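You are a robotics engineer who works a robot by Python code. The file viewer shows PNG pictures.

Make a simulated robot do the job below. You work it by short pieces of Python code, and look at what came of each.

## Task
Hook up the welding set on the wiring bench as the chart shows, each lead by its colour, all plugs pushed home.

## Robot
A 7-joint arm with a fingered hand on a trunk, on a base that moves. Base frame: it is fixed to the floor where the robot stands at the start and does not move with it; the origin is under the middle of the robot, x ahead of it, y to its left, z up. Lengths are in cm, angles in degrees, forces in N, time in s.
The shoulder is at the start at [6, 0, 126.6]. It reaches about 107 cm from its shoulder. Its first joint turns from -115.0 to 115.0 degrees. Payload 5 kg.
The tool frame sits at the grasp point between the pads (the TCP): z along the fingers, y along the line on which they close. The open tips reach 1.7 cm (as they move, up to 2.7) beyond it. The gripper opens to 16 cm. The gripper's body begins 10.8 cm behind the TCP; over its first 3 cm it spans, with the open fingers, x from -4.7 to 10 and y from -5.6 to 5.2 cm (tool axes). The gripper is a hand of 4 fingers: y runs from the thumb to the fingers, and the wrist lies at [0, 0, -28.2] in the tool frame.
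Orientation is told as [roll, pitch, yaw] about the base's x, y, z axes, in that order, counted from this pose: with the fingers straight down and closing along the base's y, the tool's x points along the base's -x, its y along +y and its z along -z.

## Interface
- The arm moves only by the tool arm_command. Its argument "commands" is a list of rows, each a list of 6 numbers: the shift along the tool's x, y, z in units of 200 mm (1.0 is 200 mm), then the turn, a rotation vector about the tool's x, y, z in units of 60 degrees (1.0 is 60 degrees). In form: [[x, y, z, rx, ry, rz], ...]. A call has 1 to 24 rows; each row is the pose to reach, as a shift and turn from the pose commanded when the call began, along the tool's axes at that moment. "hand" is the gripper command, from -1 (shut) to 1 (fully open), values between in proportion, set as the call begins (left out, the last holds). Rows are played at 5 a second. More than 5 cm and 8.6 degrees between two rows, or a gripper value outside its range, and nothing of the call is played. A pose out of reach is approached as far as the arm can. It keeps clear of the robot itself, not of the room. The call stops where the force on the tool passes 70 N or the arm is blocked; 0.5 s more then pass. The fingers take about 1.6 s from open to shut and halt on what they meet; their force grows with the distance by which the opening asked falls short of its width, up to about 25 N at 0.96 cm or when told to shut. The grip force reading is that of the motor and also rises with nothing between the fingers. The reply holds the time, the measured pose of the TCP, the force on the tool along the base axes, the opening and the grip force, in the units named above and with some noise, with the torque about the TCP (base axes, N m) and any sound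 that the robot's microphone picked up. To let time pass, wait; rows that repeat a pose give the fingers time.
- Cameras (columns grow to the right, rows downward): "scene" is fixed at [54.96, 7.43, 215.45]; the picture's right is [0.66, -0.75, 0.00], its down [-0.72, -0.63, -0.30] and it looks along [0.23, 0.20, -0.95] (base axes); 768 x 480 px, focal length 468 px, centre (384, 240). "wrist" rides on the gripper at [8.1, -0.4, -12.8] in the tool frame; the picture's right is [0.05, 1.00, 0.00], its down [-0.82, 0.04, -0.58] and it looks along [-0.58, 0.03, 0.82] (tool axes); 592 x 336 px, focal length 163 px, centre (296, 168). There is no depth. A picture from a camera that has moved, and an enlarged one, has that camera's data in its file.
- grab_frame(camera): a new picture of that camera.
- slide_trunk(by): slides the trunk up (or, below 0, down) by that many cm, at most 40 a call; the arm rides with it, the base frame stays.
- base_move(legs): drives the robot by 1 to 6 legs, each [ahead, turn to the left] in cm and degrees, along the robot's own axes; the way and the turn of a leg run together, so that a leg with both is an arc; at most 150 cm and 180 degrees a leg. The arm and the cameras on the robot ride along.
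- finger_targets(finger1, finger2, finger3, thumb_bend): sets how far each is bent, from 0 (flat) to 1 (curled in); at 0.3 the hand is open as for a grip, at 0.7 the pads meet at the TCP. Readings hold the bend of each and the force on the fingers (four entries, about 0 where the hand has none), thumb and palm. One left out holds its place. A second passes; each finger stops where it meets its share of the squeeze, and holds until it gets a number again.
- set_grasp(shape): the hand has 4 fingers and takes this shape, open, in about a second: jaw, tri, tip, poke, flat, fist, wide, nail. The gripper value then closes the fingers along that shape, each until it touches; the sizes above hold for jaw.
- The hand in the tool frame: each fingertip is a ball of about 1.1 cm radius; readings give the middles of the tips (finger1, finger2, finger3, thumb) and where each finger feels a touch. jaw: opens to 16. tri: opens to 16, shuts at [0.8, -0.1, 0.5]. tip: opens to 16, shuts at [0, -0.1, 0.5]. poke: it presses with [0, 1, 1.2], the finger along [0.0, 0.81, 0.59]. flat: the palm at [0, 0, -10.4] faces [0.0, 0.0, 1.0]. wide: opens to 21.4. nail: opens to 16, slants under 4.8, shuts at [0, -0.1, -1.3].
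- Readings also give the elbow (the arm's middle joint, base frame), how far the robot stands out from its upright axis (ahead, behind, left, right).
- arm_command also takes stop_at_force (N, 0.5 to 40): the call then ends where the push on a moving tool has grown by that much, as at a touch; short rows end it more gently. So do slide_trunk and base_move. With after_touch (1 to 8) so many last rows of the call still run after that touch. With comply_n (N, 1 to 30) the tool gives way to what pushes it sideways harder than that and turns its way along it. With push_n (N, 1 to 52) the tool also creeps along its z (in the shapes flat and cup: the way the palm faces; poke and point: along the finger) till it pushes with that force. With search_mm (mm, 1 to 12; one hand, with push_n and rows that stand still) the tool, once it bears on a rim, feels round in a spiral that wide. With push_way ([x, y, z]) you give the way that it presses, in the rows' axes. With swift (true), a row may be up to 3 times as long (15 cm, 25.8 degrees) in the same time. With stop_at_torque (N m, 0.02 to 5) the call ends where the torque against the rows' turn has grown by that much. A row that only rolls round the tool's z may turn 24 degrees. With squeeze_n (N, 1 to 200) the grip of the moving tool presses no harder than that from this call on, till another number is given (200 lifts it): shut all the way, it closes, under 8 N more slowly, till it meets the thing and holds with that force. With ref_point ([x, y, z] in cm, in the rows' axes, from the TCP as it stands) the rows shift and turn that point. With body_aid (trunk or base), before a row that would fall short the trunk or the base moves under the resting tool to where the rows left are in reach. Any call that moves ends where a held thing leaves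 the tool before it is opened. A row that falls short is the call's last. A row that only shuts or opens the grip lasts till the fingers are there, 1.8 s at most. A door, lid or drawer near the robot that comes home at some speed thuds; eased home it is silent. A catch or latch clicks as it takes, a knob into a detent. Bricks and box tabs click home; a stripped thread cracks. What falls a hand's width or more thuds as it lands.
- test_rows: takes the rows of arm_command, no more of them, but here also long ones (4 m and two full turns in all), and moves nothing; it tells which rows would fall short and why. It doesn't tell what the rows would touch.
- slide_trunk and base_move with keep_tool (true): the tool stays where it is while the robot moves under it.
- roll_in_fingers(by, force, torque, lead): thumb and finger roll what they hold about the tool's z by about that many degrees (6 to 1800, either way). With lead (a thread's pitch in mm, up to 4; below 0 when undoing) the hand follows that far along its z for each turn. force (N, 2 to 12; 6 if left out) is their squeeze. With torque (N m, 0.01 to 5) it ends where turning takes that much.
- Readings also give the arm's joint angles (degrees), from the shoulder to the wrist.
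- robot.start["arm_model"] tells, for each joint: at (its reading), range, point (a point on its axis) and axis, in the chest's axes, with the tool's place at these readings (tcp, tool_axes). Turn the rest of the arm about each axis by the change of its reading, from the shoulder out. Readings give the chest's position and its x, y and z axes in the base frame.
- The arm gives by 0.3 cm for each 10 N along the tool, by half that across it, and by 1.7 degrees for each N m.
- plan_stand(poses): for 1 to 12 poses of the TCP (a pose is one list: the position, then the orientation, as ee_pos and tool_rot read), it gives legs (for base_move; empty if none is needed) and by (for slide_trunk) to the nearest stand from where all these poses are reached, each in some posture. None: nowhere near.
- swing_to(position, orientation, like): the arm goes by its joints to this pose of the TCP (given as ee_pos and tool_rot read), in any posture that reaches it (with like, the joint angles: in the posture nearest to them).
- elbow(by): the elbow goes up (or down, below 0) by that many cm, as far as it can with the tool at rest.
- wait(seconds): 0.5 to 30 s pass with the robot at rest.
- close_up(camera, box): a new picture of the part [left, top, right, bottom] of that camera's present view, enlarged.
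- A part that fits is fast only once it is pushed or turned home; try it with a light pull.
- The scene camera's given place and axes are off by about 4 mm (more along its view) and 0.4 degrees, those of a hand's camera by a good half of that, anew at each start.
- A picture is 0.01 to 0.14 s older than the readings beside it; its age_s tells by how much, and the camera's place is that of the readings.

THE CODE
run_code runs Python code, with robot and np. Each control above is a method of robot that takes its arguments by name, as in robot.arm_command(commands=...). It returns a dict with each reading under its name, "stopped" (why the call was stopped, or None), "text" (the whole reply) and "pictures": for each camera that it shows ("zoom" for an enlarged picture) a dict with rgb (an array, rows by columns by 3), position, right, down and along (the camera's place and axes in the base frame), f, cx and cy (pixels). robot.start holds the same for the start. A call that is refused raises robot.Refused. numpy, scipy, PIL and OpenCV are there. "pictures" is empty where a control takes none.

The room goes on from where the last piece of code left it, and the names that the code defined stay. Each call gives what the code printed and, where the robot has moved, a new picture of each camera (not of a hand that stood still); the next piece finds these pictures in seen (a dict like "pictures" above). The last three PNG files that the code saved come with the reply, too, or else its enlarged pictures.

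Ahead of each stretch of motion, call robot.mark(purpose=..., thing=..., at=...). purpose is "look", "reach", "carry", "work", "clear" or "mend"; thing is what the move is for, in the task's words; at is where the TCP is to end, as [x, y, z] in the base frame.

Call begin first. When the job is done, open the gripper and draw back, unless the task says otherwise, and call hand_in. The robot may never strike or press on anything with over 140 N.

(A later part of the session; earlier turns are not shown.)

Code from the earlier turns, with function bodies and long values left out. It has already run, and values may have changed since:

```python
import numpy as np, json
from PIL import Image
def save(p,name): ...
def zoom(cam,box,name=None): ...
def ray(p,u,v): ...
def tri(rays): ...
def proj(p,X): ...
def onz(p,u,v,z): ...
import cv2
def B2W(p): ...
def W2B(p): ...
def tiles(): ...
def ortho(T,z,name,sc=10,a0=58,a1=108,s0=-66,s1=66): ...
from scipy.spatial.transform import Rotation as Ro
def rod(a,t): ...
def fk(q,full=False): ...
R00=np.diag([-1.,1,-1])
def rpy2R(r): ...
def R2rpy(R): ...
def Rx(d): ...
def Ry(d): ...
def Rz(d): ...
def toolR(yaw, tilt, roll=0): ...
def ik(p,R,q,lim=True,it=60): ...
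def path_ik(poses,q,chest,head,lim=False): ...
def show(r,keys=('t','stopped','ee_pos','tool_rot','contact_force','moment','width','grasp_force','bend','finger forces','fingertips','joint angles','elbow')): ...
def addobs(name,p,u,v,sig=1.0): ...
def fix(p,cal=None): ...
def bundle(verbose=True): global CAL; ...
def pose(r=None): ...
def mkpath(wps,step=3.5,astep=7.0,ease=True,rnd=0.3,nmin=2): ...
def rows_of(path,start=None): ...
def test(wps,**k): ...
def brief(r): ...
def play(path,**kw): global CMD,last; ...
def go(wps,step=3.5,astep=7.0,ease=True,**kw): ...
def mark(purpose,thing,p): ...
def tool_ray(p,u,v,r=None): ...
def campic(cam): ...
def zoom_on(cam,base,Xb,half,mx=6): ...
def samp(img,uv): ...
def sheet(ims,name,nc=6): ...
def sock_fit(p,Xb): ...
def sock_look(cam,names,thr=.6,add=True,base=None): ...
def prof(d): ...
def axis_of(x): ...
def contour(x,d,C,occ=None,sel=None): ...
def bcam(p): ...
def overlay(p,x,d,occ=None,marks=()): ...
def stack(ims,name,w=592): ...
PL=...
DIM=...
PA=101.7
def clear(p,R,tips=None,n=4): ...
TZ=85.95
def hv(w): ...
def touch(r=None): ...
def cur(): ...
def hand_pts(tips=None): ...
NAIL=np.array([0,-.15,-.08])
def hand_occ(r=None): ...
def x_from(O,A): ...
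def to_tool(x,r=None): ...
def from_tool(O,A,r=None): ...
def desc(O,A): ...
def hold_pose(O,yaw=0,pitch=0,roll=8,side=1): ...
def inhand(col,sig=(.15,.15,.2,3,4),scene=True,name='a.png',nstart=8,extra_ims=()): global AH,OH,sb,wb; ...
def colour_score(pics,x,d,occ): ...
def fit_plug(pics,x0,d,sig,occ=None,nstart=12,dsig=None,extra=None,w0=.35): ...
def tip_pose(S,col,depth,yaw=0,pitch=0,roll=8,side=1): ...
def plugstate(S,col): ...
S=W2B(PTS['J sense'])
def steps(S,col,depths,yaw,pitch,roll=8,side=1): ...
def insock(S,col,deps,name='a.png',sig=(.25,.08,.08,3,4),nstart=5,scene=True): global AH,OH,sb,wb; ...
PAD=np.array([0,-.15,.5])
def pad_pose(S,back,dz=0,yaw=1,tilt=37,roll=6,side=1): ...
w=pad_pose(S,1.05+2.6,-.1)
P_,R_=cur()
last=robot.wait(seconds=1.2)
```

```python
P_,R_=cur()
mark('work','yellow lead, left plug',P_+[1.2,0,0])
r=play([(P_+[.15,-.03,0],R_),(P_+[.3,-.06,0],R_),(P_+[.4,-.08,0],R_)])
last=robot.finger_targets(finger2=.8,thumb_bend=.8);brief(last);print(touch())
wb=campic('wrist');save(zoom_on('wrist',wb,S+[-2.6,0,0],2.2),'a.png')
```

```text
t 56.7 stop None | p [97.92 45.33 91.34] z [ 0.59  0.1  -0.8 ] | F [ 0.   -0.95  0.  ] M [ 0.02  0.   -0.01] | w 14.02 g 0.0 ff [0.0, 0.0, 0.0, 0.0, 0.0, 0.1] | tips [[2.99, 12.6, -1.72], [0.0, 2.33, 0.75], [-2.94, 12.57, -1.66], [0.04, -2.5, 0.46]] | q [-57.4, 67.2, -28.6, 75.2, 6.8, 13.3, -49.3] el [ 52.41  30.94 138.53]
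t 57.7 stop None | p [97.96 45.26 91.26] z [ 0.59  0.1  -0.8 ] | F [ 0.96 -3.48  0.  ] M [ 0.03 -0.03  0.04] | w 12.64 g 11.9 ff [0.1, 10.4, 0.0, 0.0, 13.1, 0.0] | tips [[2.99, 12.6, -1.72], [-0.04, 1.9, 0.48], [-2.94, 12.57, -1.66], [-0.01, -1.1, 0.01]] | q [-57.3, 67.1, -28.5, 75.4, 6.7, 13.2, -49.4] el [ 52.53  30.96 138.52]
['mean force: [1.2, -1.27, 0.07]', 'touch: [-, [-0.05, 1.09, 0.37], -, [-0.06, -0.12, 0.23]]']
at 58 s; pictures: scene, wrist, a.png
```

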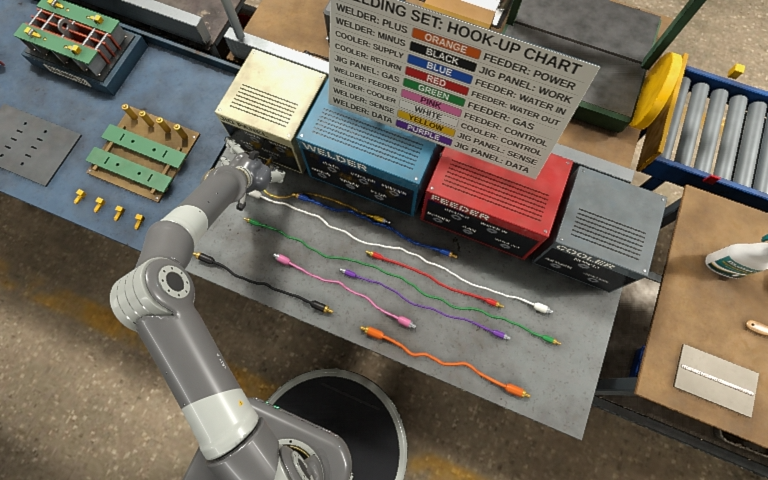

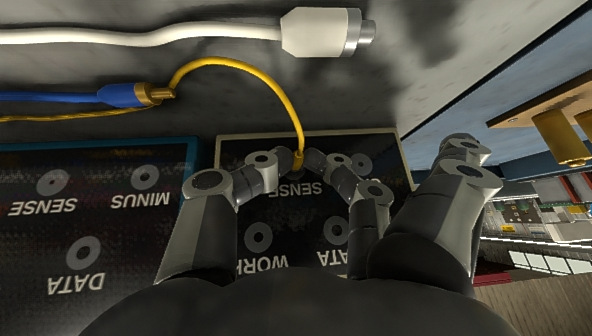

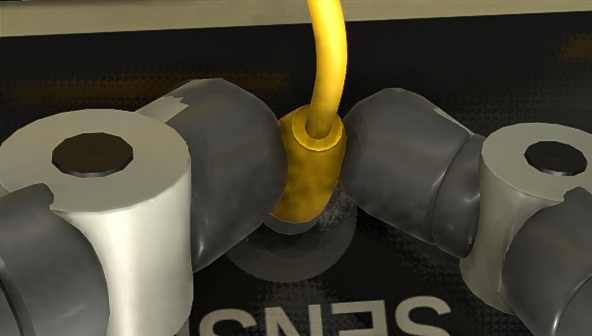

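```python
P_,R_=pose()
r=play([(P_+[0,-.25,0],R_),(P_+[0,-.45,0],R_),(P_+[0,-.45,0],R_),(P_+[0,-.45,0],R_)]);print(touch())
P_,R_=pose()
r=play([(P_+[a,0,0],R_) for a in np.arange(.12,1.5,.12)],stop_at_force=13);print(r['text'])
x=insock(S,'yellow',[1.0,1.5],sig=(.25,.08,.1,4,4),nstart=6)
```

```text
t 59.4 stop None | p [98.   44.91 91.4 ] z [ 0.59  0.1  -0.8 ] | F [0.79 0.79 0.3 ] M [-0.04  0.03  0.09] | w 12.44 g 10.7 ff [0.0, 11.9, 0.0, 0.1, 10.0, 0.0] | tips [[2.99, 12.6, -1.72], [0.06, 2.08, 0.56], [-2.94, 12.57, -1.66], [0.02, -0.88, -0.11]] | q [-56.9, 66.6, -28.1, 76.2, 6.7, 12.4, -49.6] el [ 52.9   30.6  138.65]
['mean force: [0.6, 1.09, 0.17]', 'touch: [-, [0.03, 1.27, 0.44], -, [0.18, 0.03, 0.17]]']
t 61.8 stop stopped in row 10: the force on the tool changed by as much as was asked; the commanded pose now lies on the row's line, as far along as the tool got | p [98.21 44.83 91.12] z [ 0.59  0.1  -0.8 ] | F [-3.76  0.4   0.4 ] M [-0.02  0.02  0.1 ] | w 12.28 g 11.9 ff [0.1, 12.0, 0.0, 0.1, 11.7, 0.0] | tips [[2.99, 12.6, -1.72], [0.01, 2.25, 0.55], [-2.94, 12.57, -1.66], [0.04, -0.72, -0.18]] | q [-56.0, 66.8, -27.4, 75.4, 6.2, 13.1, -50.1] el [ 53.31  30.36 138.68]
t: 61.8
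ee_pos: [79.15, 73.41, 91.12]
tool_rot: [7.8, -35.7, 14.8]
contact_force: [-3.7, -0.8, 0.4]
moment: [-0.02, 0.01, 0.1]
width: 12.28
grasp_force: 11.9
shape: fingers
bend: [0.0, 0.65, 0.0, 0.69]
finger forces: [0.1, 12.0, 0.0, 0.1, 11.7, 0.0]
fingertips: [[2.99, 12.6, -1.72], [0.01, 2.25, 0.55], [-2.94, 12.57, -1.66], [0.04, -0.72, -0.18]]
touch: [-, [-0.04, 1.38, 0.56], -, [0.24, 0.2, 0.23]]
joint angles: [-56.0, 66.8, -27.4, 75.4, 6.2, 13.1, -50.1]
elbow: [41.07, 45.57, 138.68]
joints allow a turn about the tool's z of: [270.0, -180.0]
trunk travel left (down, up): [-87.6, 11.4]
robot x, y, heading: [23.66, 8.3, 18.2]
stands out: [76.0, 30.2, 58.3, 34.5]
chest position: [23.53, 8.66, 126.6]
chest axes: [[0.9499, 0.3125, 0.0002], [-0.3125, 0.9499, -0.0002], [-0.0002, 0.0001, 1.0]]
stopped in row 10: the force on the tool changed by as much as was asked; the commanded pose now lies on the row's line, as far along as the tool got
gap 0.57 score 0.55 [(np.float64(0.57), np.float64(0.55)), (np.float64(0.24), np.float64(0.29))]
 tip-socket [ 0.93 -0.01 -0.1 ] yaw,pitch [-1.62  2.5 ]
 in hand: O [-2.22  0.51  1.88] tilt 33.2 skew 2.4 axis at x=0: [0.   0.62 0.43] station -2.65
at 62 s; pictures: scene, wrist, a.png
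```

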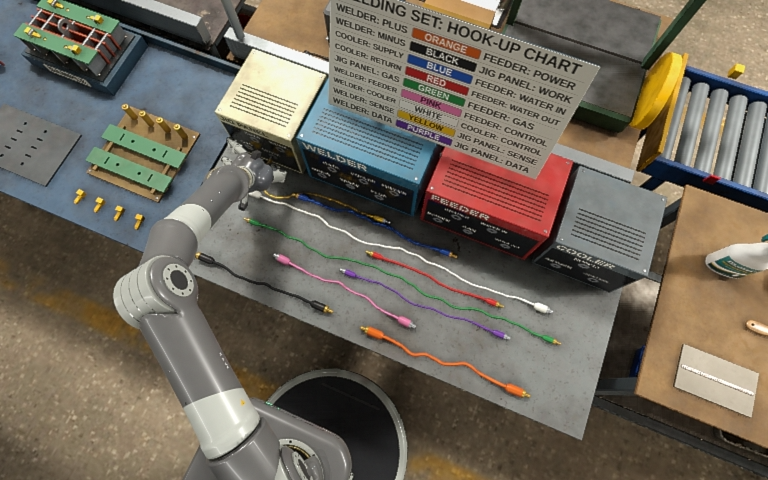

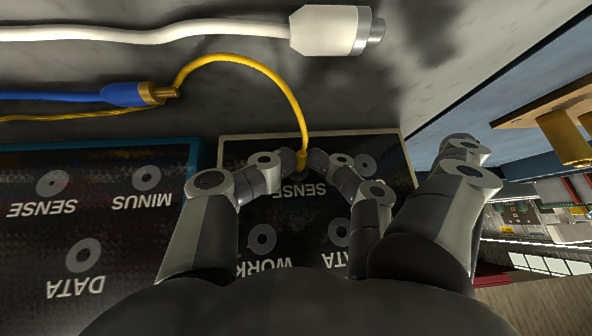

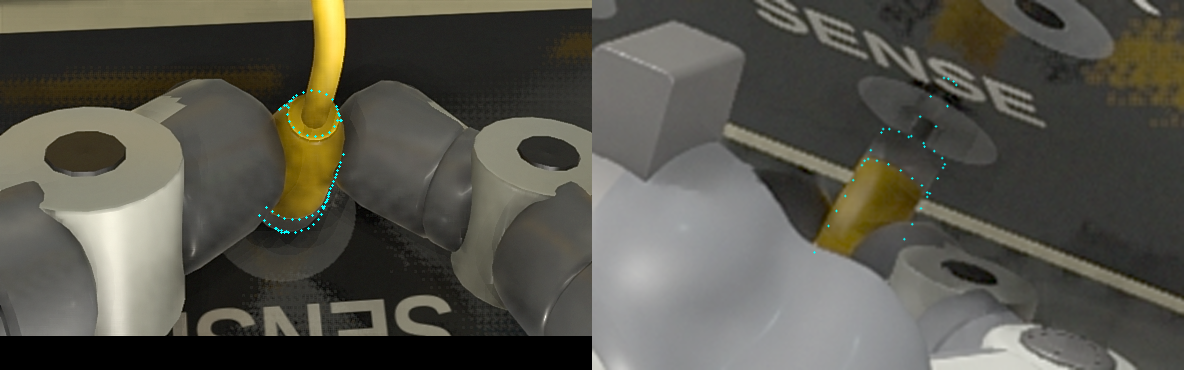

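```python
def snd(r=None):
    r=r or last
    return [l for l in r['text'].split('\n') if not l.startswith(('t:','ee_pos','tool_rot','contact_force','moment','width','grasp_force','shape','bend','finger','joint','elbow','trunk','robot x','stands','chest'))]
P_,R_=cur()
r=play([(P_,R_)],squeeze_n=40)
last=robot.finger_targets(finger2=.85,thumb_bend=.75);brief(last);print(snd())
P_,R_=cur()
r=play([(P_,R_)]*10,push_n=22,push_way=list(R_.T@[1,0,0]));print(snd())
x=insock(S,'yellow',[1.0,1.5],sig=(.25,.08,.1,4,4),nstart=6)
```

```text
t 62.1 stop None | p [98.2  44.83 91.28] z [ 0.59  0.1  -0.8 ] | F [-2.78 -1.08  0.8 ] M [-0.   -0.01  0.05] | w 12.28 g 11.4 ff [0.1, 11.4, 0.0, 0.0, 11.5, 0.0] | tips [[2.99, 12.6, -1.72], [0.01, 2.25, 0.55], [-2.94, 12.57, -1.66], [0.04, -0.72, -0.18]] | q [-56.6, 66.9, -28.0, 75.7, 6.2, 12.5, -49.6] el [ 52.89  30.6  138.59]
t 63.0 stop None | p [98.16 44.68 91.28] z [ 0.59  0.09 -0.8 ] | F [-6.03 -3.27  1.3 ] M [-0.02 -0.03  0.02] | w 12.22 g 11.1 ff [0.0, 9.4, 0.1, 0.0, 13.1, 0.0] | tips [[2.99, 12.6, -1.72], [-0.01, 2.24, 0.61], [-2.94, 12.57, -1.66], [-0.03, -0.63, 0.2]] | q [-56.8, 66.9, -28.2, 75.9, 6.3, 12.6, -49.5] el [ 52.71  30.55 138.84]
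['mean force: [-4.02, -2.81, 0.43]', 'touch: [-, [0.1, 1.73, 0.65], -, [0.11, 0.29, 0.35]]']
t 65.5 stop None | p [99.46 44.6  91.45] z [ 0.59  0.1  -0.8 ] | F [-18.46  -5.8    5.8 ] M [ 0.03 -0.04  0.35] | w 12.25 g 15.1 ff [0.0, 10.6, 2.2, 0.0, 16.4, 0.1] | tips [[2.99, 12.6, -1.72], [0.0, 2.23, 0.53], [-2.96, 12.66, -1.63], [-0.03, -0.63, 0.2]] | q [-54.8, 67.8, -27.3, 73.1, 5.5, 13.8, -50.6] el [ 53.8   30.21 138.43]
['mean force: [-12.58, -8.35, 4.39]', 'touch: [-, [0.08, 1.39, 0.62], [-3.87, 12.57, -1.12], [0.1, 0.34, 0.42]]']
gap 0.49 score 0.33 [(np.float64(0.49), np.float64(0.33)), (np.float64(0.27), np.float64(0.32))]
 tip-socket [ 1.   -0.02  0.03] yaw,pitch [-1.3   6.34]
 in hand: O [-1.07  0.69  1.46] tilt 30.0 skew 2.1 axis at x=0: [0.   0.74 0.84] station -1.24
at 66 s; pictures: scene, wrist, a.png
```

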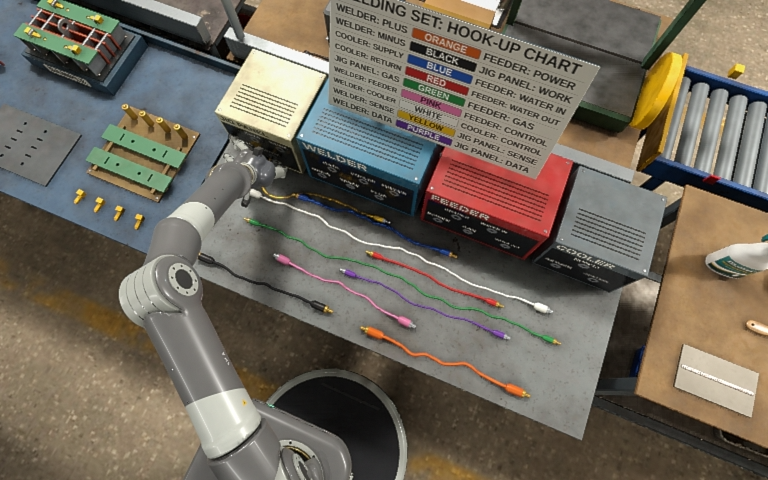

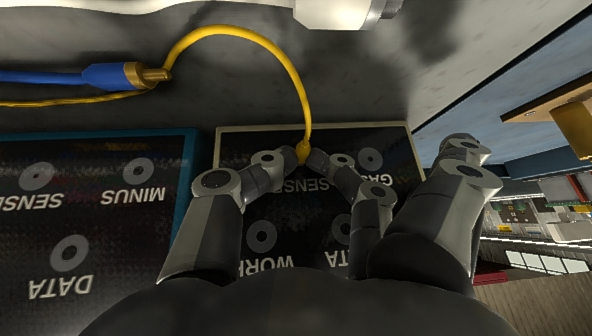

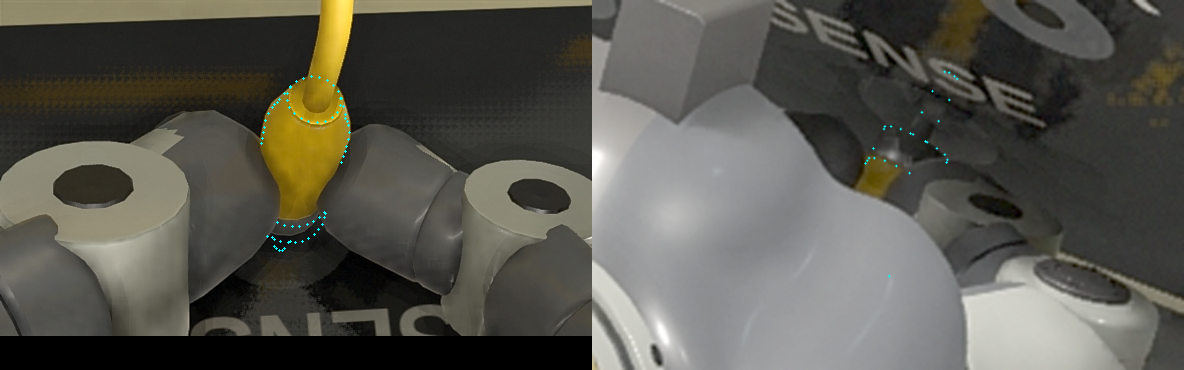

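```python
P_,R_=cur();Pm,Rm=pose()
mark('work','yellow lead, left plug',Pm+[-.6,0,0])
r=play([(Pm+[-.1,-.15,.1],Rm)]*4);print(snd())
P_,R_=cur()
r=play([(P_,R_)]*4,comply_n=1);print(snd())
P_,R_=cur()
r=play([(P_+[-a,0,0],R_) for a in(.1,.2,.3,.4,.4,.4,.4)]);print(snd())
x=insock(S,'yellow',[.6,1.0],sig=(.25,.08,.1,4,4),nstart=6)
```

```text
t 66.8 stop None | p [99.39 44.48 91.74] z [ 0.59  0.1  -0.8 ] | F [-9.26 -1.57  1.8 ] M [-0.   -0.01  0.13] | w 12.22 g 10.6 ff [0.0, 9.3, 0.4, 0.0, 11.1, 0.0] | tips [[2.99, 12.6, -1.72], [-0.01, 2.31, 0.42], [-3.0, 12.52, -1.47], [-0.03, -0.55, 0.39]] | q [-54.6, 66.9, -26.8, 74.2, 5.3, 13.0, -51.1] el [ 54.06  29.89 138.6 ]
['mean force: [-7.65, -2.92, 1.0]', 'touch: [-, [0.12, 1.46, 0.73], [-3.8, 12.49, -1.01], [0.08, 0.31, 0.61]]']
t 67.8 stop None | p [99.31 44.37 91.7 ] z [ 0.6  0.1 -0.8] | F [-1.08  0.88  1.3 ] M [ 0.02 -0.03  0.01] | w 12.23 g 8.8 ff [0.0, 8.7, 0.3, 0.0, 8.8, 0.0] | tips [[2.99, 12.6, -1.72], [0.06, 2.37, 0.63], [-2.98, 12.66, -1.62], [-0.03, -0.55, 0.39]] | q [-55.0, 66.8, -27.1, 74.6, 5.4, 12.9, -50.6] el [ 53.8   29.92 138.86]
['mean force: [-3.74, -1.49, 1.18]', 'touch: [-, [0.13, 1.53, 0.72], -, [0.05, 0.42, 0.64]]']
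t 69.3 stop None | p [99.15 44.44 91.64] z [ 0.6  0.1 -0.8] | F [ 3.29  0.39 -0.2 ] M [ 0.   -0.02 -0.05] | w 12.25 g 7.8 ff [0.0, 7.6, 0.0, 0.1, 7.6, 0.0] | tips [[2.99, 12.6, -1.72], [0.06, 2.37, 0.63], [-2.98, 12.66, -1.62], [-0.03, -0.55, 0.39]] | q [-55.5, 66.7, -27.6, 75.1, 5.6, 12.6, -50.1] el [ 53.39  30.29 138.88]
['mean force: [3.66, 1.27, 0.22]', 'touch: [-, [0.07, 1.51, 0.74], -, [0.23, 0.29, 0.67]]']
gap 1.03 score 0.45 [(np.float64(1.03), np.float64(0.45)), (np.float64(0.52), np.float64(0.45))]
 tip-socket [ 0.47 -0.12  0.04] yaw,pitch [0.25 0.81]
 in hand: O [-0.85  0.72  1.35] tilt 35.9 skew 0.9 axis at x=0: [0.   0.74 0.74] station -1.05
at 69 s; pictures: scene, wrist, a.png
```

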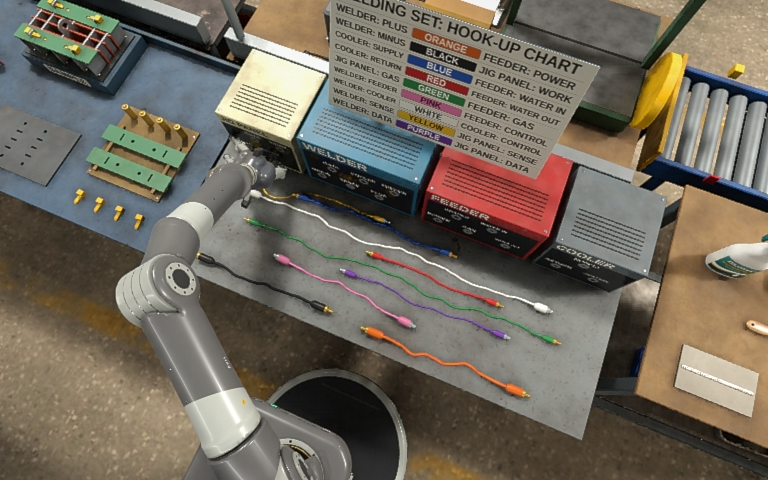

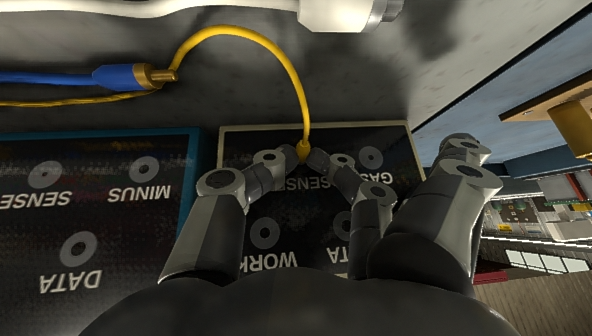

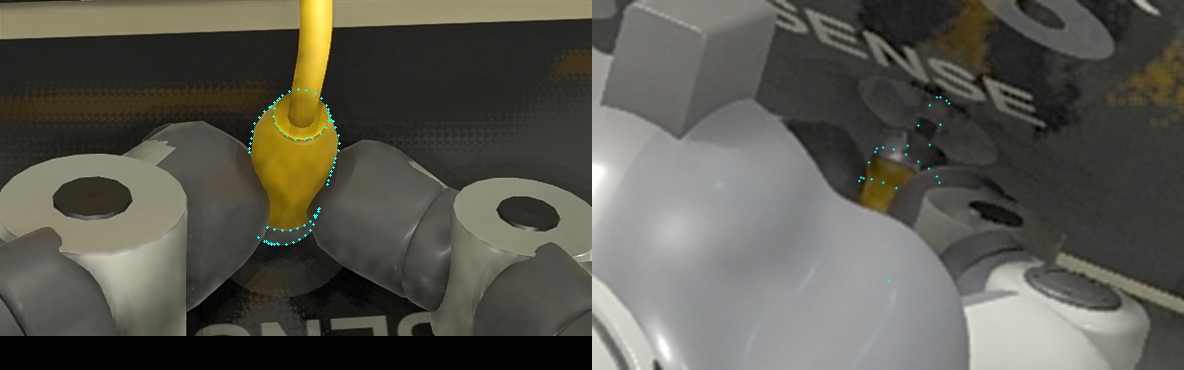

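```python
NB=np.array([0,-.13,-1.28])   # ball centres, nail shape
def tail_pose(S,back,dz=0,ds=0,yaw=0,tilt=37,roll=5,side=1):
    R=Rz(yaw*side)@Rx(roll*side)@Ry(-tilt)@R00@(np.eye(3) if side==1 else Rz(180))
    return np.array(S)+[-back,ds,dz]-R@NB,R
w=tail_pose(S,.6+3.58+1.35,-.3);print(w[0]);P_,R_=pose()
mark('work','yellow lead, left plug',w[0])
r=play([(P_+[.1,.2,0],R_),(P_+[.1,.6,0],R_),(P_+[-.3,.9,-.1],R_),(P_+[-.3,.9,-.1]+(w[0]-P_-[-.3,.9,-.1])*.55,w[1]),w,w],hand=hv(3.2),squeeze_n=200)
x=insock(S,'yellow',[.9],sig=(.25,.08,.1,4,4),nstart=6,name='b.png')
P_,R_=cur()
r=play([(P_,R_)]*2,hand=hv(.55));print(snd())
wb=campic('wrist');save(zoom_on('wrist',wb,S+[-3.6,0,0],2.2),'a.png')
```

```text
[96.9  45.6  89.82]
t 71.4 stop None | p [96.6  45.75 90.09] z [ 0.61  0.08 -0.79] | F [ 1.14 -0.69 -0.8 ] M [-0.03  0.02  0.01] | w 3.27 g 0.0 ff [0.0, 0.0, 0.0, 0.0, 0.0, 0.0] | tips [[3.04, 12.54, -1.53], [0.03, 2.69, -1.18], [-2.97, 12.45, -1.5], [-0.02, -2.94, -1.4]] | q [-60.5, 68.8, -31.0, 76.4, 6.7, 12.3, -45.8] el [ 51.12  32.07 137.49]
gap 0.60 score 0.56 [(np.float64(0.6), np.float64(0.56))]
 tip-socket [ 0.9  -0.06 -0.01] yaw,pitch [1.71 1.47]
 in hand: O [-4.17 -0.42  1.87] tilt 35.9 skew -1.4 axis at x=0: [ 0.   -0.54 -1.14] station -5.15
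t 73.1 stop None | p [96.6  45.73 90.07] z [ 0.6   0.08 -0.79] | F [-0.47 -0.48  0.5 ] M [ 0.02 -0.02  0.01] | w 0.5 g 0.0 ff [0.0, 0.0, 0.1, 0.0, 0.1, 0.0] | tips [[3.04, 12.54, -1.53], [0.02, 1.31, -1.08], [-3.04, 12.2, -1.22], [0.02, -1.48, -1.45]] | q [-60.6, 68.8, -31.0, 76.5, 6.7, 12.3, -45.8] el [ 51.12  32.07 137.49]
['mean force: [-0.26, 0.1, 0.1]']
at 73 s; pictures: scene, wrist, b.png, a.png
```

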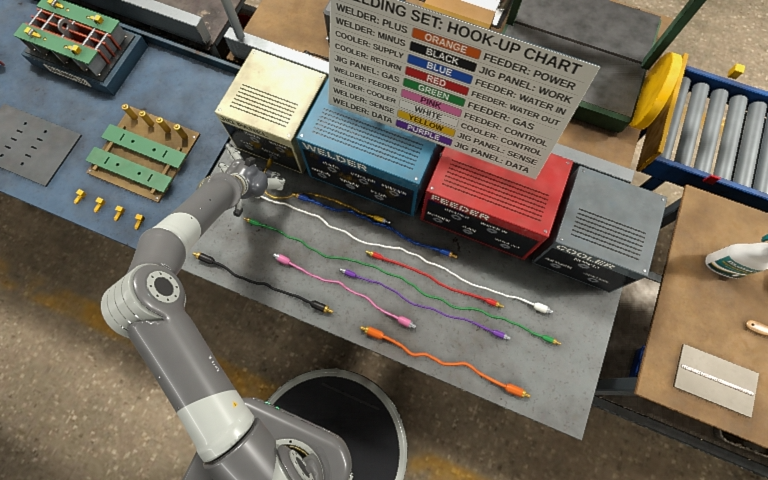

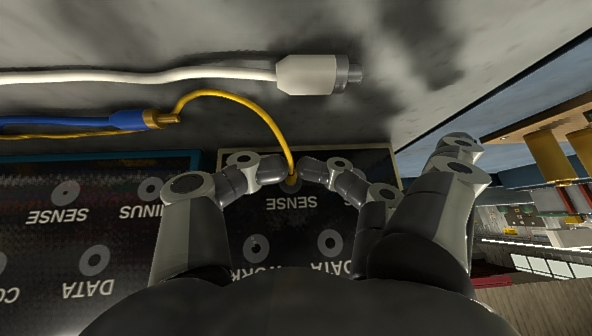

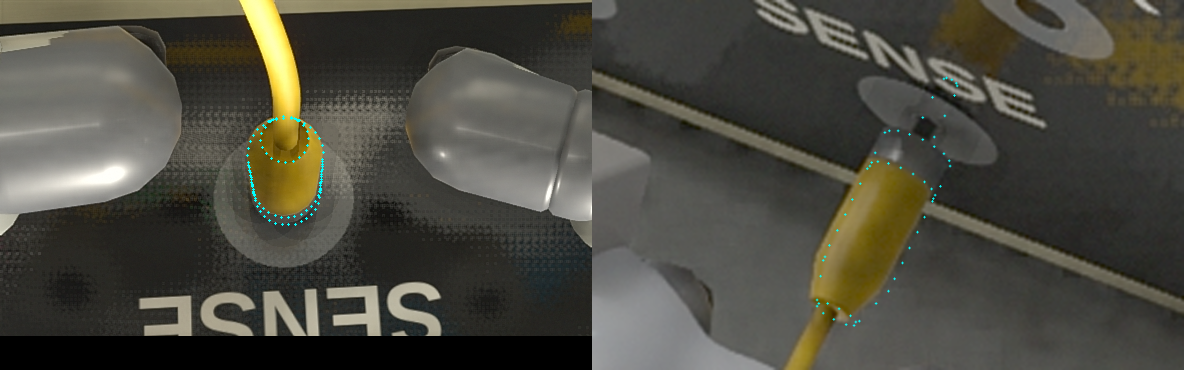

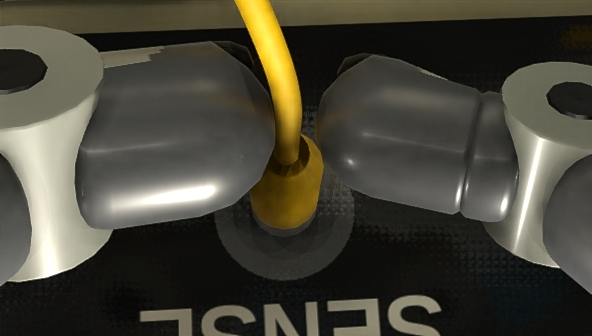

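```python
P_,R_=cur()
r=play([(P_+[a,-.2,-.12],R_) for a in np.arange(.15,1.6,.15)],hand=hv(.2),stop_at_force=4);print(snd())
P_,R_=cur()
r=play([(P_,R_)]*8,push_n=25,push_way=list(R_.T@[1,0,0]));print(snd())
x=insock(S,'yellow',[.9,1.5],sig=(.25,.08,.1,4,4),nstart=6)
```

```text
t 74.3 stop stopped in row 3: the force on the tool changed by as much as was asked; the commanded pose now lies on the row's line, as far along as the tool got | p [96.69 45.36 89.93] z [ 0.6   0.08 -0.79] | F [-0.38 -0.19 -0.3 ] M [-0.01 -0.01 -0.03] | w 0.0 g 24.9 ff [0.0, 0.0, 0.0, 0.1, 0.0, 0.1] | tips [[3.03, 11.31, -0.63], [0.03, 0.64, -1.34], [-3.0, 11.36, -0.66], [0.08, -1.03, -1.39]] | q [-60.2, 69.0, -30.8, 76.2, 6.6, 12.2, -45.8] el [ 51.31  32.17 137.36]
["stopped in row 3: the force on the tool changed by as much as was asked; the commanded pose now lies on the row's line, as far along as the tool got"]
t 76.0 stop None | p [97.7  45.46 89.76] z [ 0.6   0.07 -0.79] | F [-24.63  -1.86   0.1 ] M [ 0.   -0.34 -0.05] | w 0.0 g 24.4 ff [0.0, 8.4, 0.2, 0.1, 13.9, 0.0] | tips [[3.03, 9.45, 0.37], [-0.11, 0.64, -1.44], [-3.07, 9.39, 0.45], [-0.04, -0.94, -1.64]] | q [-58.7, 70.3, -30.4, 73.1, 5.9, 14.0, -46.3] el [ 52.52  31.81 136.28]
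['mean force: [-13.25, -4.71, 0.45]', 'touch: [-, [-0.53, 0.15, -1.13], -, [-0.65, -0.28, -1.03]]', 'heard: snap']
gap 0.01 score 0.44 [(np.float64(0.71), np.float64(0.37)), (np.float64(0.01), np.float64(0.44))]
 tip-socket [ 1.49 -0.   -0.15] yaw,pitch [ 0.13 -0.85]
 in hand: O [-3.9   0.    1.38] tilt 37.9 skew 0.3 axis at x=0: [ 0.    0.03 -1.66] station -4.95
at 76 s; pictures: scene, wrist, a.png
```

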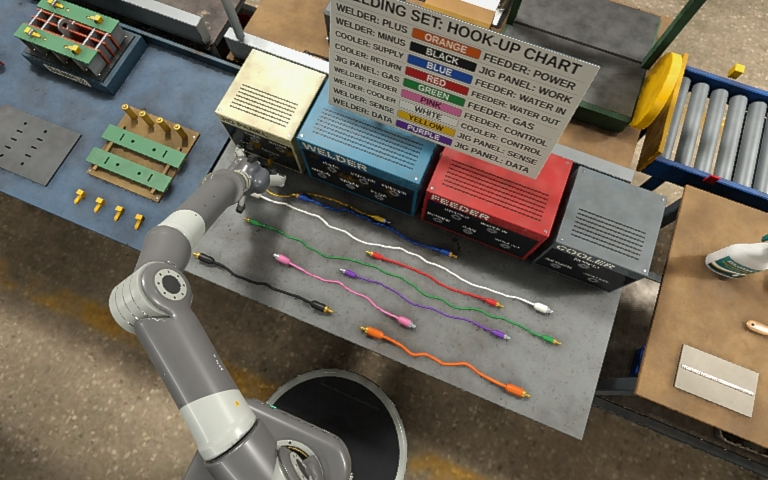

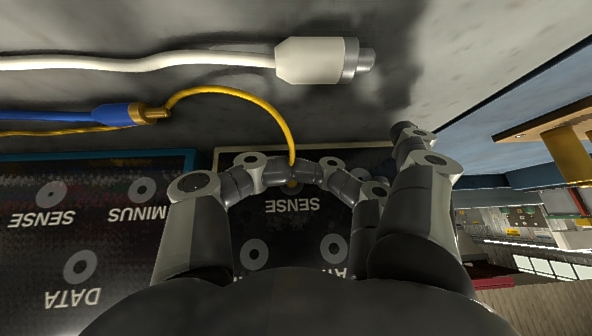

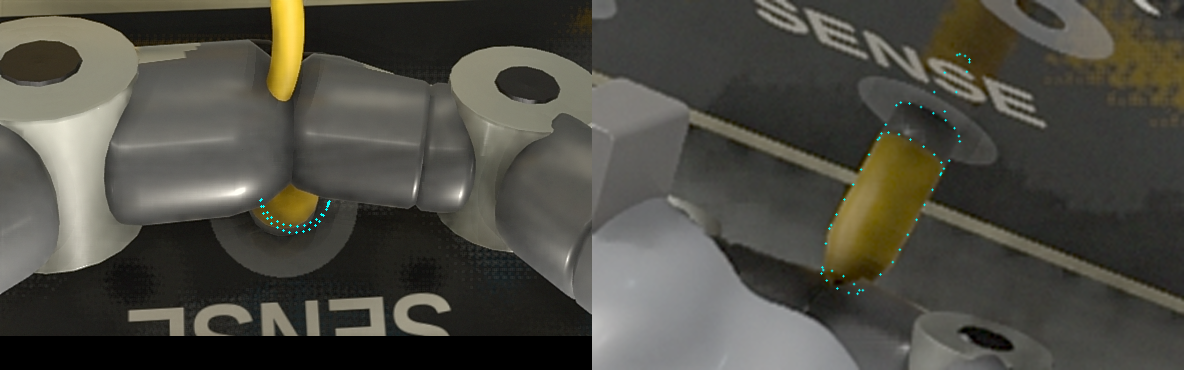

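```python
def HR(yaw,tilt,roll,spin): return toolR(yaw,tilt,roll)@Rz(spin)
def dense(ps,n=4):
    ps=[np.array(p,float) for p in ps];out=[]
    for a,b in zip(ps[:-1],ps[1:]):
        m=max(1,int(np.ceil(np.abs(b[3:]-a[3:]).sum()/30)))
        for t in np.linspace(0,1,m+1)[1:]:
            v=a+(b-a)*t;R=HR(*v[3:]);out.append((v[:3]-R@NAIL,R))
    return out
def params(spin):
    p,R=cur();M=R@Rz(-spin)@R00.T;y,r,t=Ro.from_matrix(M).as_euler('ZXY',degrees=True)
    return np.array([*(p+R@NAIL),y,-t,r,spin])
def nail_tips(w): return [[3,12.45,-1.5],[0,w/2+1.03,-1.18],[-3,12.45,-1.5],[0,-w/2-1.3,-1.4]]
def pathcheck(path,tips):
    S_=hand_pts(tips);K=list(S_);C=np.array([S_[k][0] for k in K],float);Rr=np.array([S_[k][1] for k in K])
    W=np.array([p+C@R.T for p,R in path]);pa=np.where(W[...,2]-Rr<107,PA-W[...,0]-Rr,99);ta=W[...,2]-Rr-TZ
    i,j=np.unravel_index(pa.argmin(),pa.shape);k,l=np.unravel_index(ta.argmin(),ta.shape)
    print(' rows %d | panel %.2f (%s,row %d) | table %.2f (%s,row %d)'%(len(path),pa[i,j],K[j],i,ta[k,l],K[l],k))
def topview(name='m.png',hand=None,box=(58,104,-64,64),sc=9,z=86.5):
    a0,a1,s0,s1=box;sb=campic('scene');T=[sb]
    cs=np.array([proj(fix(sb),B2W([a,s,z])) for a in(a0,a1) for s in(s0,s1)]);l,t=cs.min(0);rr,b=cs.max(0)
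    for x in np.arange(max(l,0),min(rr,767),150):
        for y in np.arange(max(t,0),min(b,479),92):
            xx=int(min(x,768-160));yy=int(min(y,480-100))
            G=np.array([W2B(onz(sb,u,v,z)) for u in(xx,xx+80,xx+160) for v in(yy,yy+50,yy+100)])
            if ((G[:,0]>a0-6)&(G[:,0]<a1+4)&(G[:,1]>s0-6)&(G[:,1]<s1+6)).any():T.append(robot.close_up(camera='scene',box=[xx,yy,xx+160,yy+100])['pictures']['zoom'])
    im=ortho([fix(p) for p in T],z,name,sc=sc,a0=a0,a1=a1,s0=s0,s1=s1);im=(255*(im/255)**.75).astype(np.uint8)
    for W in (hand or []):
        for k,(c,r_) in W.items():
            h=c[2]-r_-TZ
            if h<6:cv2.circle(im,(int((s1-c[1])*sc),int((a1-c[0])*sc)),max(2,int(r_*sc)),(255,0,0) if h<1 else (255,160,0) if h<2.5 else (0,255,255),1,cv2.LINE_AA)
    Image.fromarray(im).save(name);return im
g=np.array([97.42,6.64+1.8,TZ+.62,-37,39,-8,180]);W=clear(*dense([g,g])[0],tips=nail_tips(3.0),n=6)
topview('a.png',[W],box=(78,104,-20,55),sc=14)
p0=params(0);print(p0)
wps=dense([p0,p0+[-2.5,0,.6,0,0,0,0],[87,40,97,-5,30,0,25],[84,25,101,-25,25,-4,125],[88,13,97,-37,36,-8,180],[94,10,91.5,-37,39,-8,180]])
path=mkpath(wps,4,8);pathcheck(path,nail_tips(3));test(wps+dense([g,g]),step=4,astep=8)
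```

```text
panel: [(0.8, 'thh2'), (0.84, 'camR'), (1.1, 'thh1'), (2.23, 'th'), (2.47, 'palm1'), (2.72, 'thn+')]  table: [(-0.07, 'thn-'), (0.14, 'thh2'), (0.22, 'th'), (0.26, 'f2n-'), (0.5, 'f3'), (0.79, 'f2'), (0.93, 'thn+')]
[98.16 45.35 89.63  0.38 36.49  5.11  0.  ]
 rows 31 | panel 2.71 (f3,row 0) | table 3.64 (thn+,row 0)
32 rows: every row is in reach
fingertips at the last pose, as now bent (base frame): [[90.1, 29.0, 89.5], [89.6, 38.4, 87.9], [85.6, 30.1, 85.7], [90.0, 39.9, 87.8]]
at 76 s; pictures: scene, wrist, a.png
```

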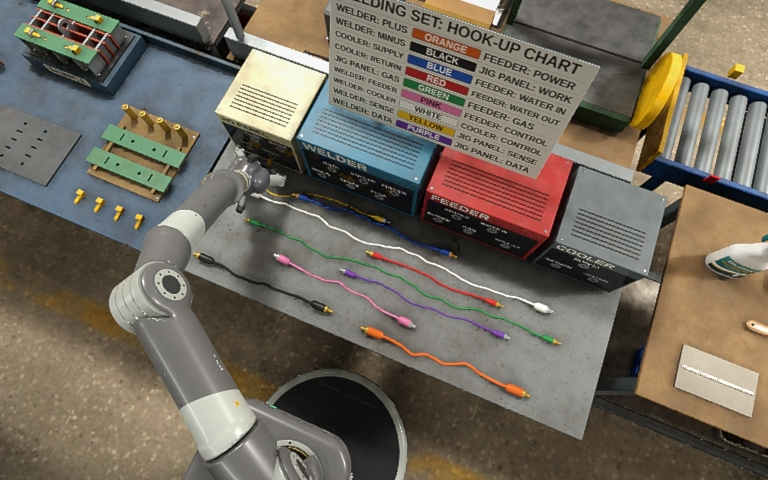

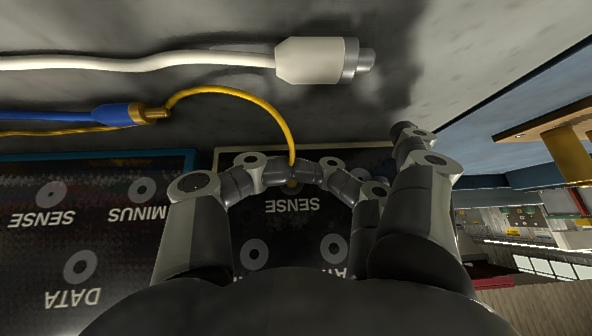

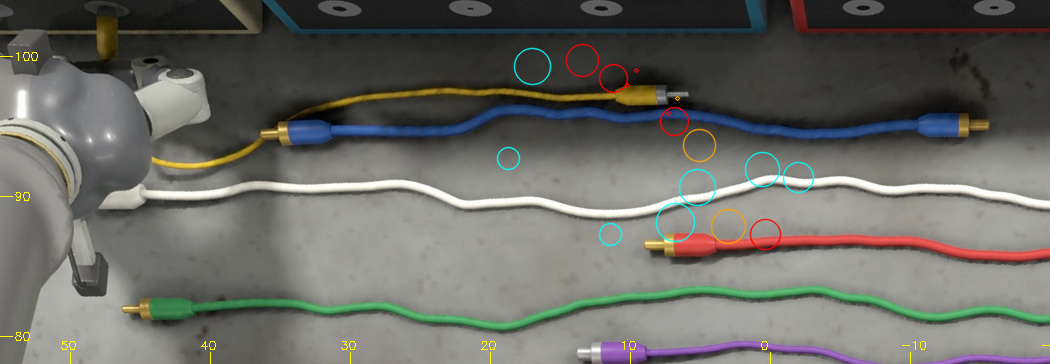

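```python
g=np.array([90.2,-44.11+2.3,TZ+.62,-92,39,-7,180]);W=clear(*dense([g,g])[0],tips=nail_tips(3.2),n=4)
ap=g+[-1,1,5.5,0,0,0,0]
wps=dense([p0,p0+[-2.5,0,.6,0,0,0,0],[88,40,97,-8,30,0,15],[82,8,103,-45,20,-4,120],[86,-30,99,-80,33,-7,175],ap])
path=mkpath(wps,4.3,8.2);pathcheck(path,nail_tips(3.2));test(wps+dense([g,g]),step=4.3,astep=8.2)
```

```text
panel: [(2.08, 'thh1'), (3.01, 'w2'), (4.26, 'w1'), (4.69, 'palm1')]  table: [(-0.05, 'thn-'), (0.22, 'thh2'), (0.23, 'f2n-'), (0.25, 'th'), (0.28, 'f3')]
 rows 36 | panel 2.78 (f3,row 0) | table 3.74 (thn+,row 0)
37 rows: every row is in reach
fingertips at the last pose, as now bent (base frame): [[91.2, -16.5, 89.2], [98.6, -10.6, 87.8], [89.6, -12.1, 85.5], [100.1, -10.1, 87.8]]
at 76 s; pictures: scene, wrist
```

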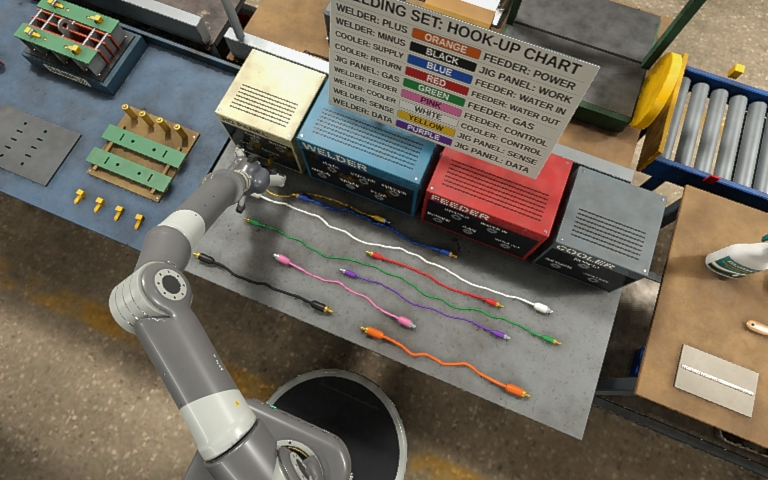

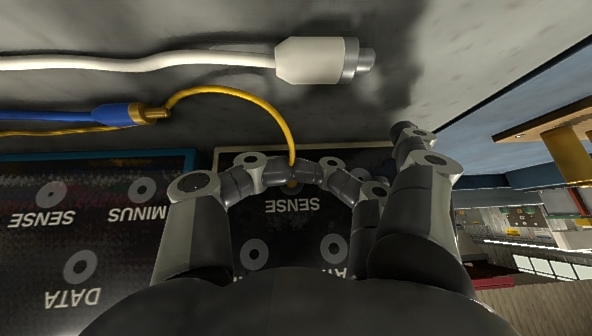

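```python
wps=dense([p0,p0+[-2,0,1.8,0,0,0,0],[88,40,98,-8,30,0,15],[82,8,103,-45,20,-4,120],[86,-30,99,-80,33,-7,175],ap])
path=mkpath(wps,4.3,8.2);P_,R_=cur();path=[(P_+[-.7,0,0],R_)]+path[1:]
mark('clear','yellow lead, left plug',path[12][0]);r=play(path[:13],hand=hv(3.4))
if not r['stopped']:
    mark('reach','white lead, right plug',path[-1][0]);r=play(path[13:])
def table_fit(key,name='a.png',sig=(.3,.3,.04,3,.5),scene=False,x0=None,nstart=6):
    global wb
    col=key[:-1];d=DIM[col];wb=campic('wrist');x0=np.array([*PL[key][:2],TZ+.05+d[3],PL[key][2],0.]) if x0 is None else x0
    pw=zoom_on('wrist',wb,x0[:3]-(d[2]-d[0])/2*axis_of(x0),3.2);occ=hand_occ()
    x,d,sc=fit_plug([pw],x0,d,sig,occ,nstart=nstart);print(key,x,'moved',(x-x0),'score %.2f'%sc);stack([overlay(pw,x,d,occ)],name);PL[key]=[x[0],x[1],x[3]];return x
XP=table_fit('whiteR')
sock_look('wrist',['C ctl','C ret','C sup','F wout','F win'],base=wb);bundle(False)
```

```text
Traceback (most recent call last):
  File "code55", line 4, in <module>
    mark('clear','yellow lead, left plug',path[12][0]);r=play(path[:13],hand=hv(3.4))
                                                         ~~~~^^^^^^^^^^^^^^^^^^^^^^^^
  File "code13", line 51, in play
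    ch=path[i:i+m];r=robot.arm_command(commands=rows_of(ch),**kw);last=r
                     ~~~~~~~~~~~~~~~~~^^^^^^^^^^^^^^^^^^^^^^^^^^^
Refused: row 2 steps farther than a row can; nothing moved
at 76 s; pictures: scene, wrist
```

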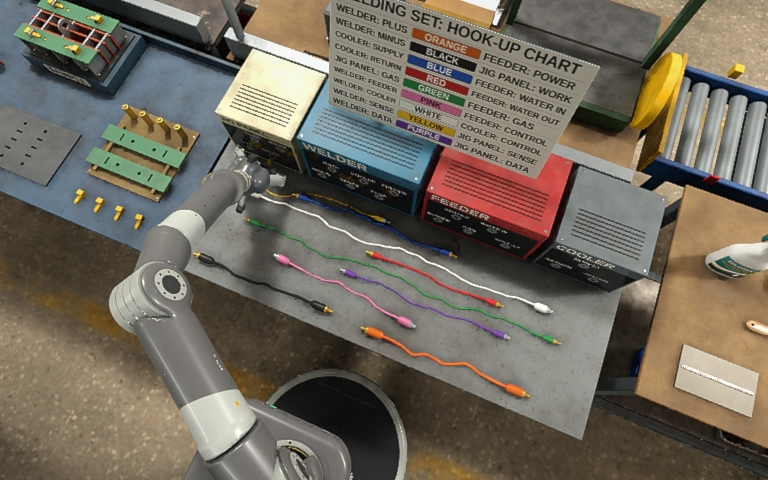

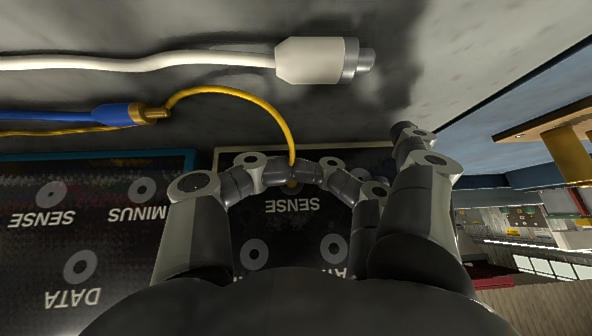

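```python
path=mkpath(wps,4.2,7.9);P_,R_=cur();path=[(P_+[-.7,0,0],R_)]+path
mark('clear','yellow lead, left plug',path[12][0]);r=play(path[:14],hand=hv(3.4))
if not r['stopped']:
    mark('reach','white lead, right plug',path[-1][0]);r=play(path[14:])
def table_fit(key,name='a.png',sig=(.3,.3,.04,3,.5),scene=False,x0=None,nstart=6):
    global wb
    col=key[:-1];d=DIM[col];wb=campic('wrist');x0=np.array([*PL[key][:2],TZ+.05+d[3],PL[key][2],0.]) if x0 is None else x0
    pw=zoom_on('wrist',wb,x0[:3]-(d[2]-d[0])/2*axis_of(x0),3.2);occ=hand_occ()
    x,d,sc=fit_plug([pw],x0,d,sig,occ,nstart=nstart);print(key,x,'moved',(x-x0),'score %.2f'%sc);stack([overlay(pw,x,d,occ)],name);PL[key]=[x[0],x[1],x[3]];return x
XP=table_fit('whiteR')
sock_look('wrist',['C ctl','C ret','C sup','F wout','F win'],base=wb);bundle(False)
```

```text
t 79.3 stop None | p [ 85.8   23.43 100.79] z [ 0.37 -0.22 -0.9 ] | F [-0.92 -0.22 -0.3 ] M [-0.01 -0.01  0.01] | w 3.47 g 0.1 ff [0.1, 0.0, 0.0, 0.0, 0.0, 0.1] | tips [[3.01, 12.4, -1.45], [-0.01, 2.81, -1.1], [-2.95, 12.49, -1.48], [0.04, -2.92, -1.34]] | q [-75.5, 53.5, -56.5, 106.5, 28.6, 36.0, 2.2] el [ 42.7   31.11 148.01]
t 84.5 stop None | p [ 89.1  -40.87  91.74] z [-0.12 -0.62 -0.77] | F [-0.54 -0.67  0.2 ] M [-0.01 -0.04  0.02] | w 3.47 g 0.0 ff [0.0, 0.0, 0.0, 0.0, 0.0, 0.1] | tips [[3.01, 12.4, -1.45], [-0.01, 2.81, -1.1], [-2.95, 12.49, -1.48], [0.04, -2.92, -1.34]] | q [-16.5, 101.4, -86.5, 73.7, 50.8, 66.2, 114.6] el [ 68.79   7.57 118.66]
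whiteR [ 90.39 -43.76  87.09 -89.45   0.16] moved [0.19 0.35 0.04 0.62 0.16] score 0.43
wrist C ctl d [-0.1  -0.17] R 1.468 inl 0.43 skip
wrist C ret d [0.43 0.19] R 1.400 inl 1.00 ok
wrist C sup d [0.5  0.07] R 1.396 inl 0.70 ok
wrist F wout d [0.01 0.1 ] R 1.468 inl 0.36 skip
rms 0.34 {'scene': array([-0.11,  0.15, -0.35, -0.12, -0.01,  0.15]), 'wrist': array([ 0.26, -0.19, -0.13, -0.34, -0.03, -0.01])} []
at 84 s; pictures: scene, wrist, a.png
```

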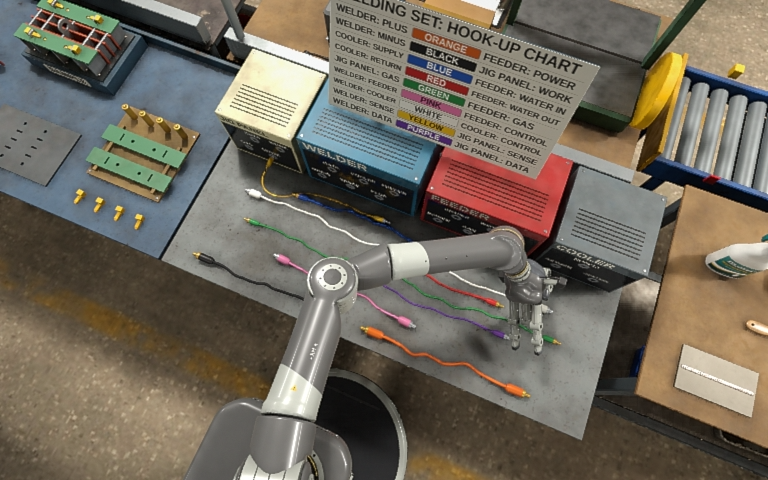

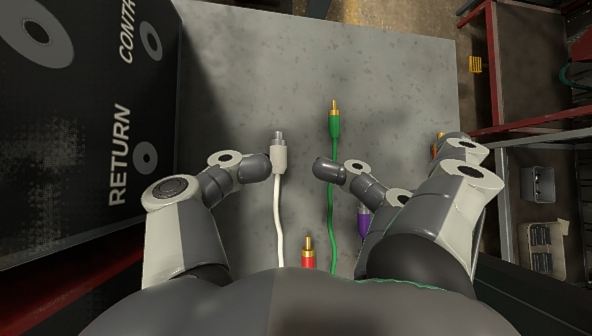

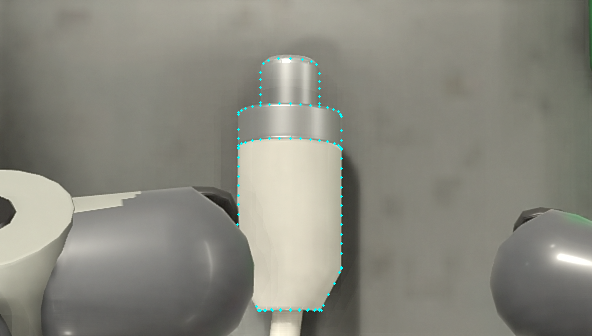

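```python
def grasp_params(x,col,spin,station=None,tilt=39,roll=8,skew=2.):
    side=1 if spin==0 else -1;d=DIM[col];station=station or min(2.4,d[2]-1.3) 
    c=x[:3]-station*axis_of(x);return np.array([c[0],c[1],TZ+.62,x[3]+side*skew,tilt,side*roll,spin])
def PR(v): R=HR(*v[3:]);return v[:3]-R@NAIL,R
def descend(g,thing,**kw):
    p,R=PR(g);mark('reach',thing,p)
    r=go([(p+[0,0,2.2],R),(p+[0,0,1.0],R)],step=2,astep=5,**kw)
    if r['stopped']:return r
    r=go([(p+[0,0,-.5],R)],step=.35,ease=False,stop_at_force=3);print(snd());print(' above plan by',pose()[0]-p);return r
XP=table_fit('whiteR')
g=grasp_params(XP,'white',180,station=2.25);print(g);clear(*PR(g))
r=descend(g,'white lead, right plug')
wb=campic('wrist');save(zoom_on('wrist',wb,g[:3],3),'b.png')
```

```text
whiteR [ 90.29 -43.9   87.05 -89.29   0.37] moved [-0.1  -0.14  0.    0.16  0.37] score 0.44
[ 90.26 -41.65  86.57 -91.29  39.    -8.   180.  ]
 panel: [(1.98, 'thh1'), (2.79, 'w2'), (4.09, 'w1'), (4.49, 'palm1')]  table: [(-0.11, 'thn-'), (0.1, 'thh2'), (0.18, 'th'), (0.23, 'f2n-'), (0.52, 'f3')]
t 85.6 stop None | p [ 90.23 -41.71  87.82] z [-0.12 -0.63 -0.77] | F [-0.98  0.22  0.6 ] M [-0.    0.03  0.01] | w 3.47 g 0.0 ff [0.0, 0.1, 0.0, 0.1, 0.1, 0.0] | tips [[3.01, 12.4, -1.45], [-0.01, 2.81, -1.1], [-2.95, 12.49, -1.48], [0.04, -2.92, -1.34]] | q [-13.3, 104.5, -86.0, 66.9, 50.6, 65.4, 118.2] el [ 68.46   5.63 116.6 ]
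t 87.2 stop stopped in row 6: the force on the tool changed by as much as was asked; the commanded pose now lies on the row's line, as far along as the tool got | p [ 90.17 -41.59  86.74] z [-0.12 -0.63 -0.77] | F [ 0.25 -0.19  1.8 ] M [ 0.01 -0.03  0.02] | w 3.47 g 0.0 ff [0.0, 0.0, 0.0, 0.1, 1.2, 0.0] | tips [[3.01, 12.4, -1.45], [-0.01, 2.81, -1.1], [-2.95, 12.49, -1.48], [-0.01, -2.94, -1.32]] | q [-13.4, 105.3, -85.4, 66.9, 51.3, 64.3, 119.1] el [ 68.28   5.53 116.07]
['touch: [-, -, -, [-0.82, -3.14, -0.2]]', "stopped in row 6: the force on the tool changed by as much as was asked; the commanded pose now lies on the row's line, as far along as the tool got"]
 above plan by [0.06 0.1  0.21]
at 87 s; pictures: scene, wrist, a.png, b.png
```

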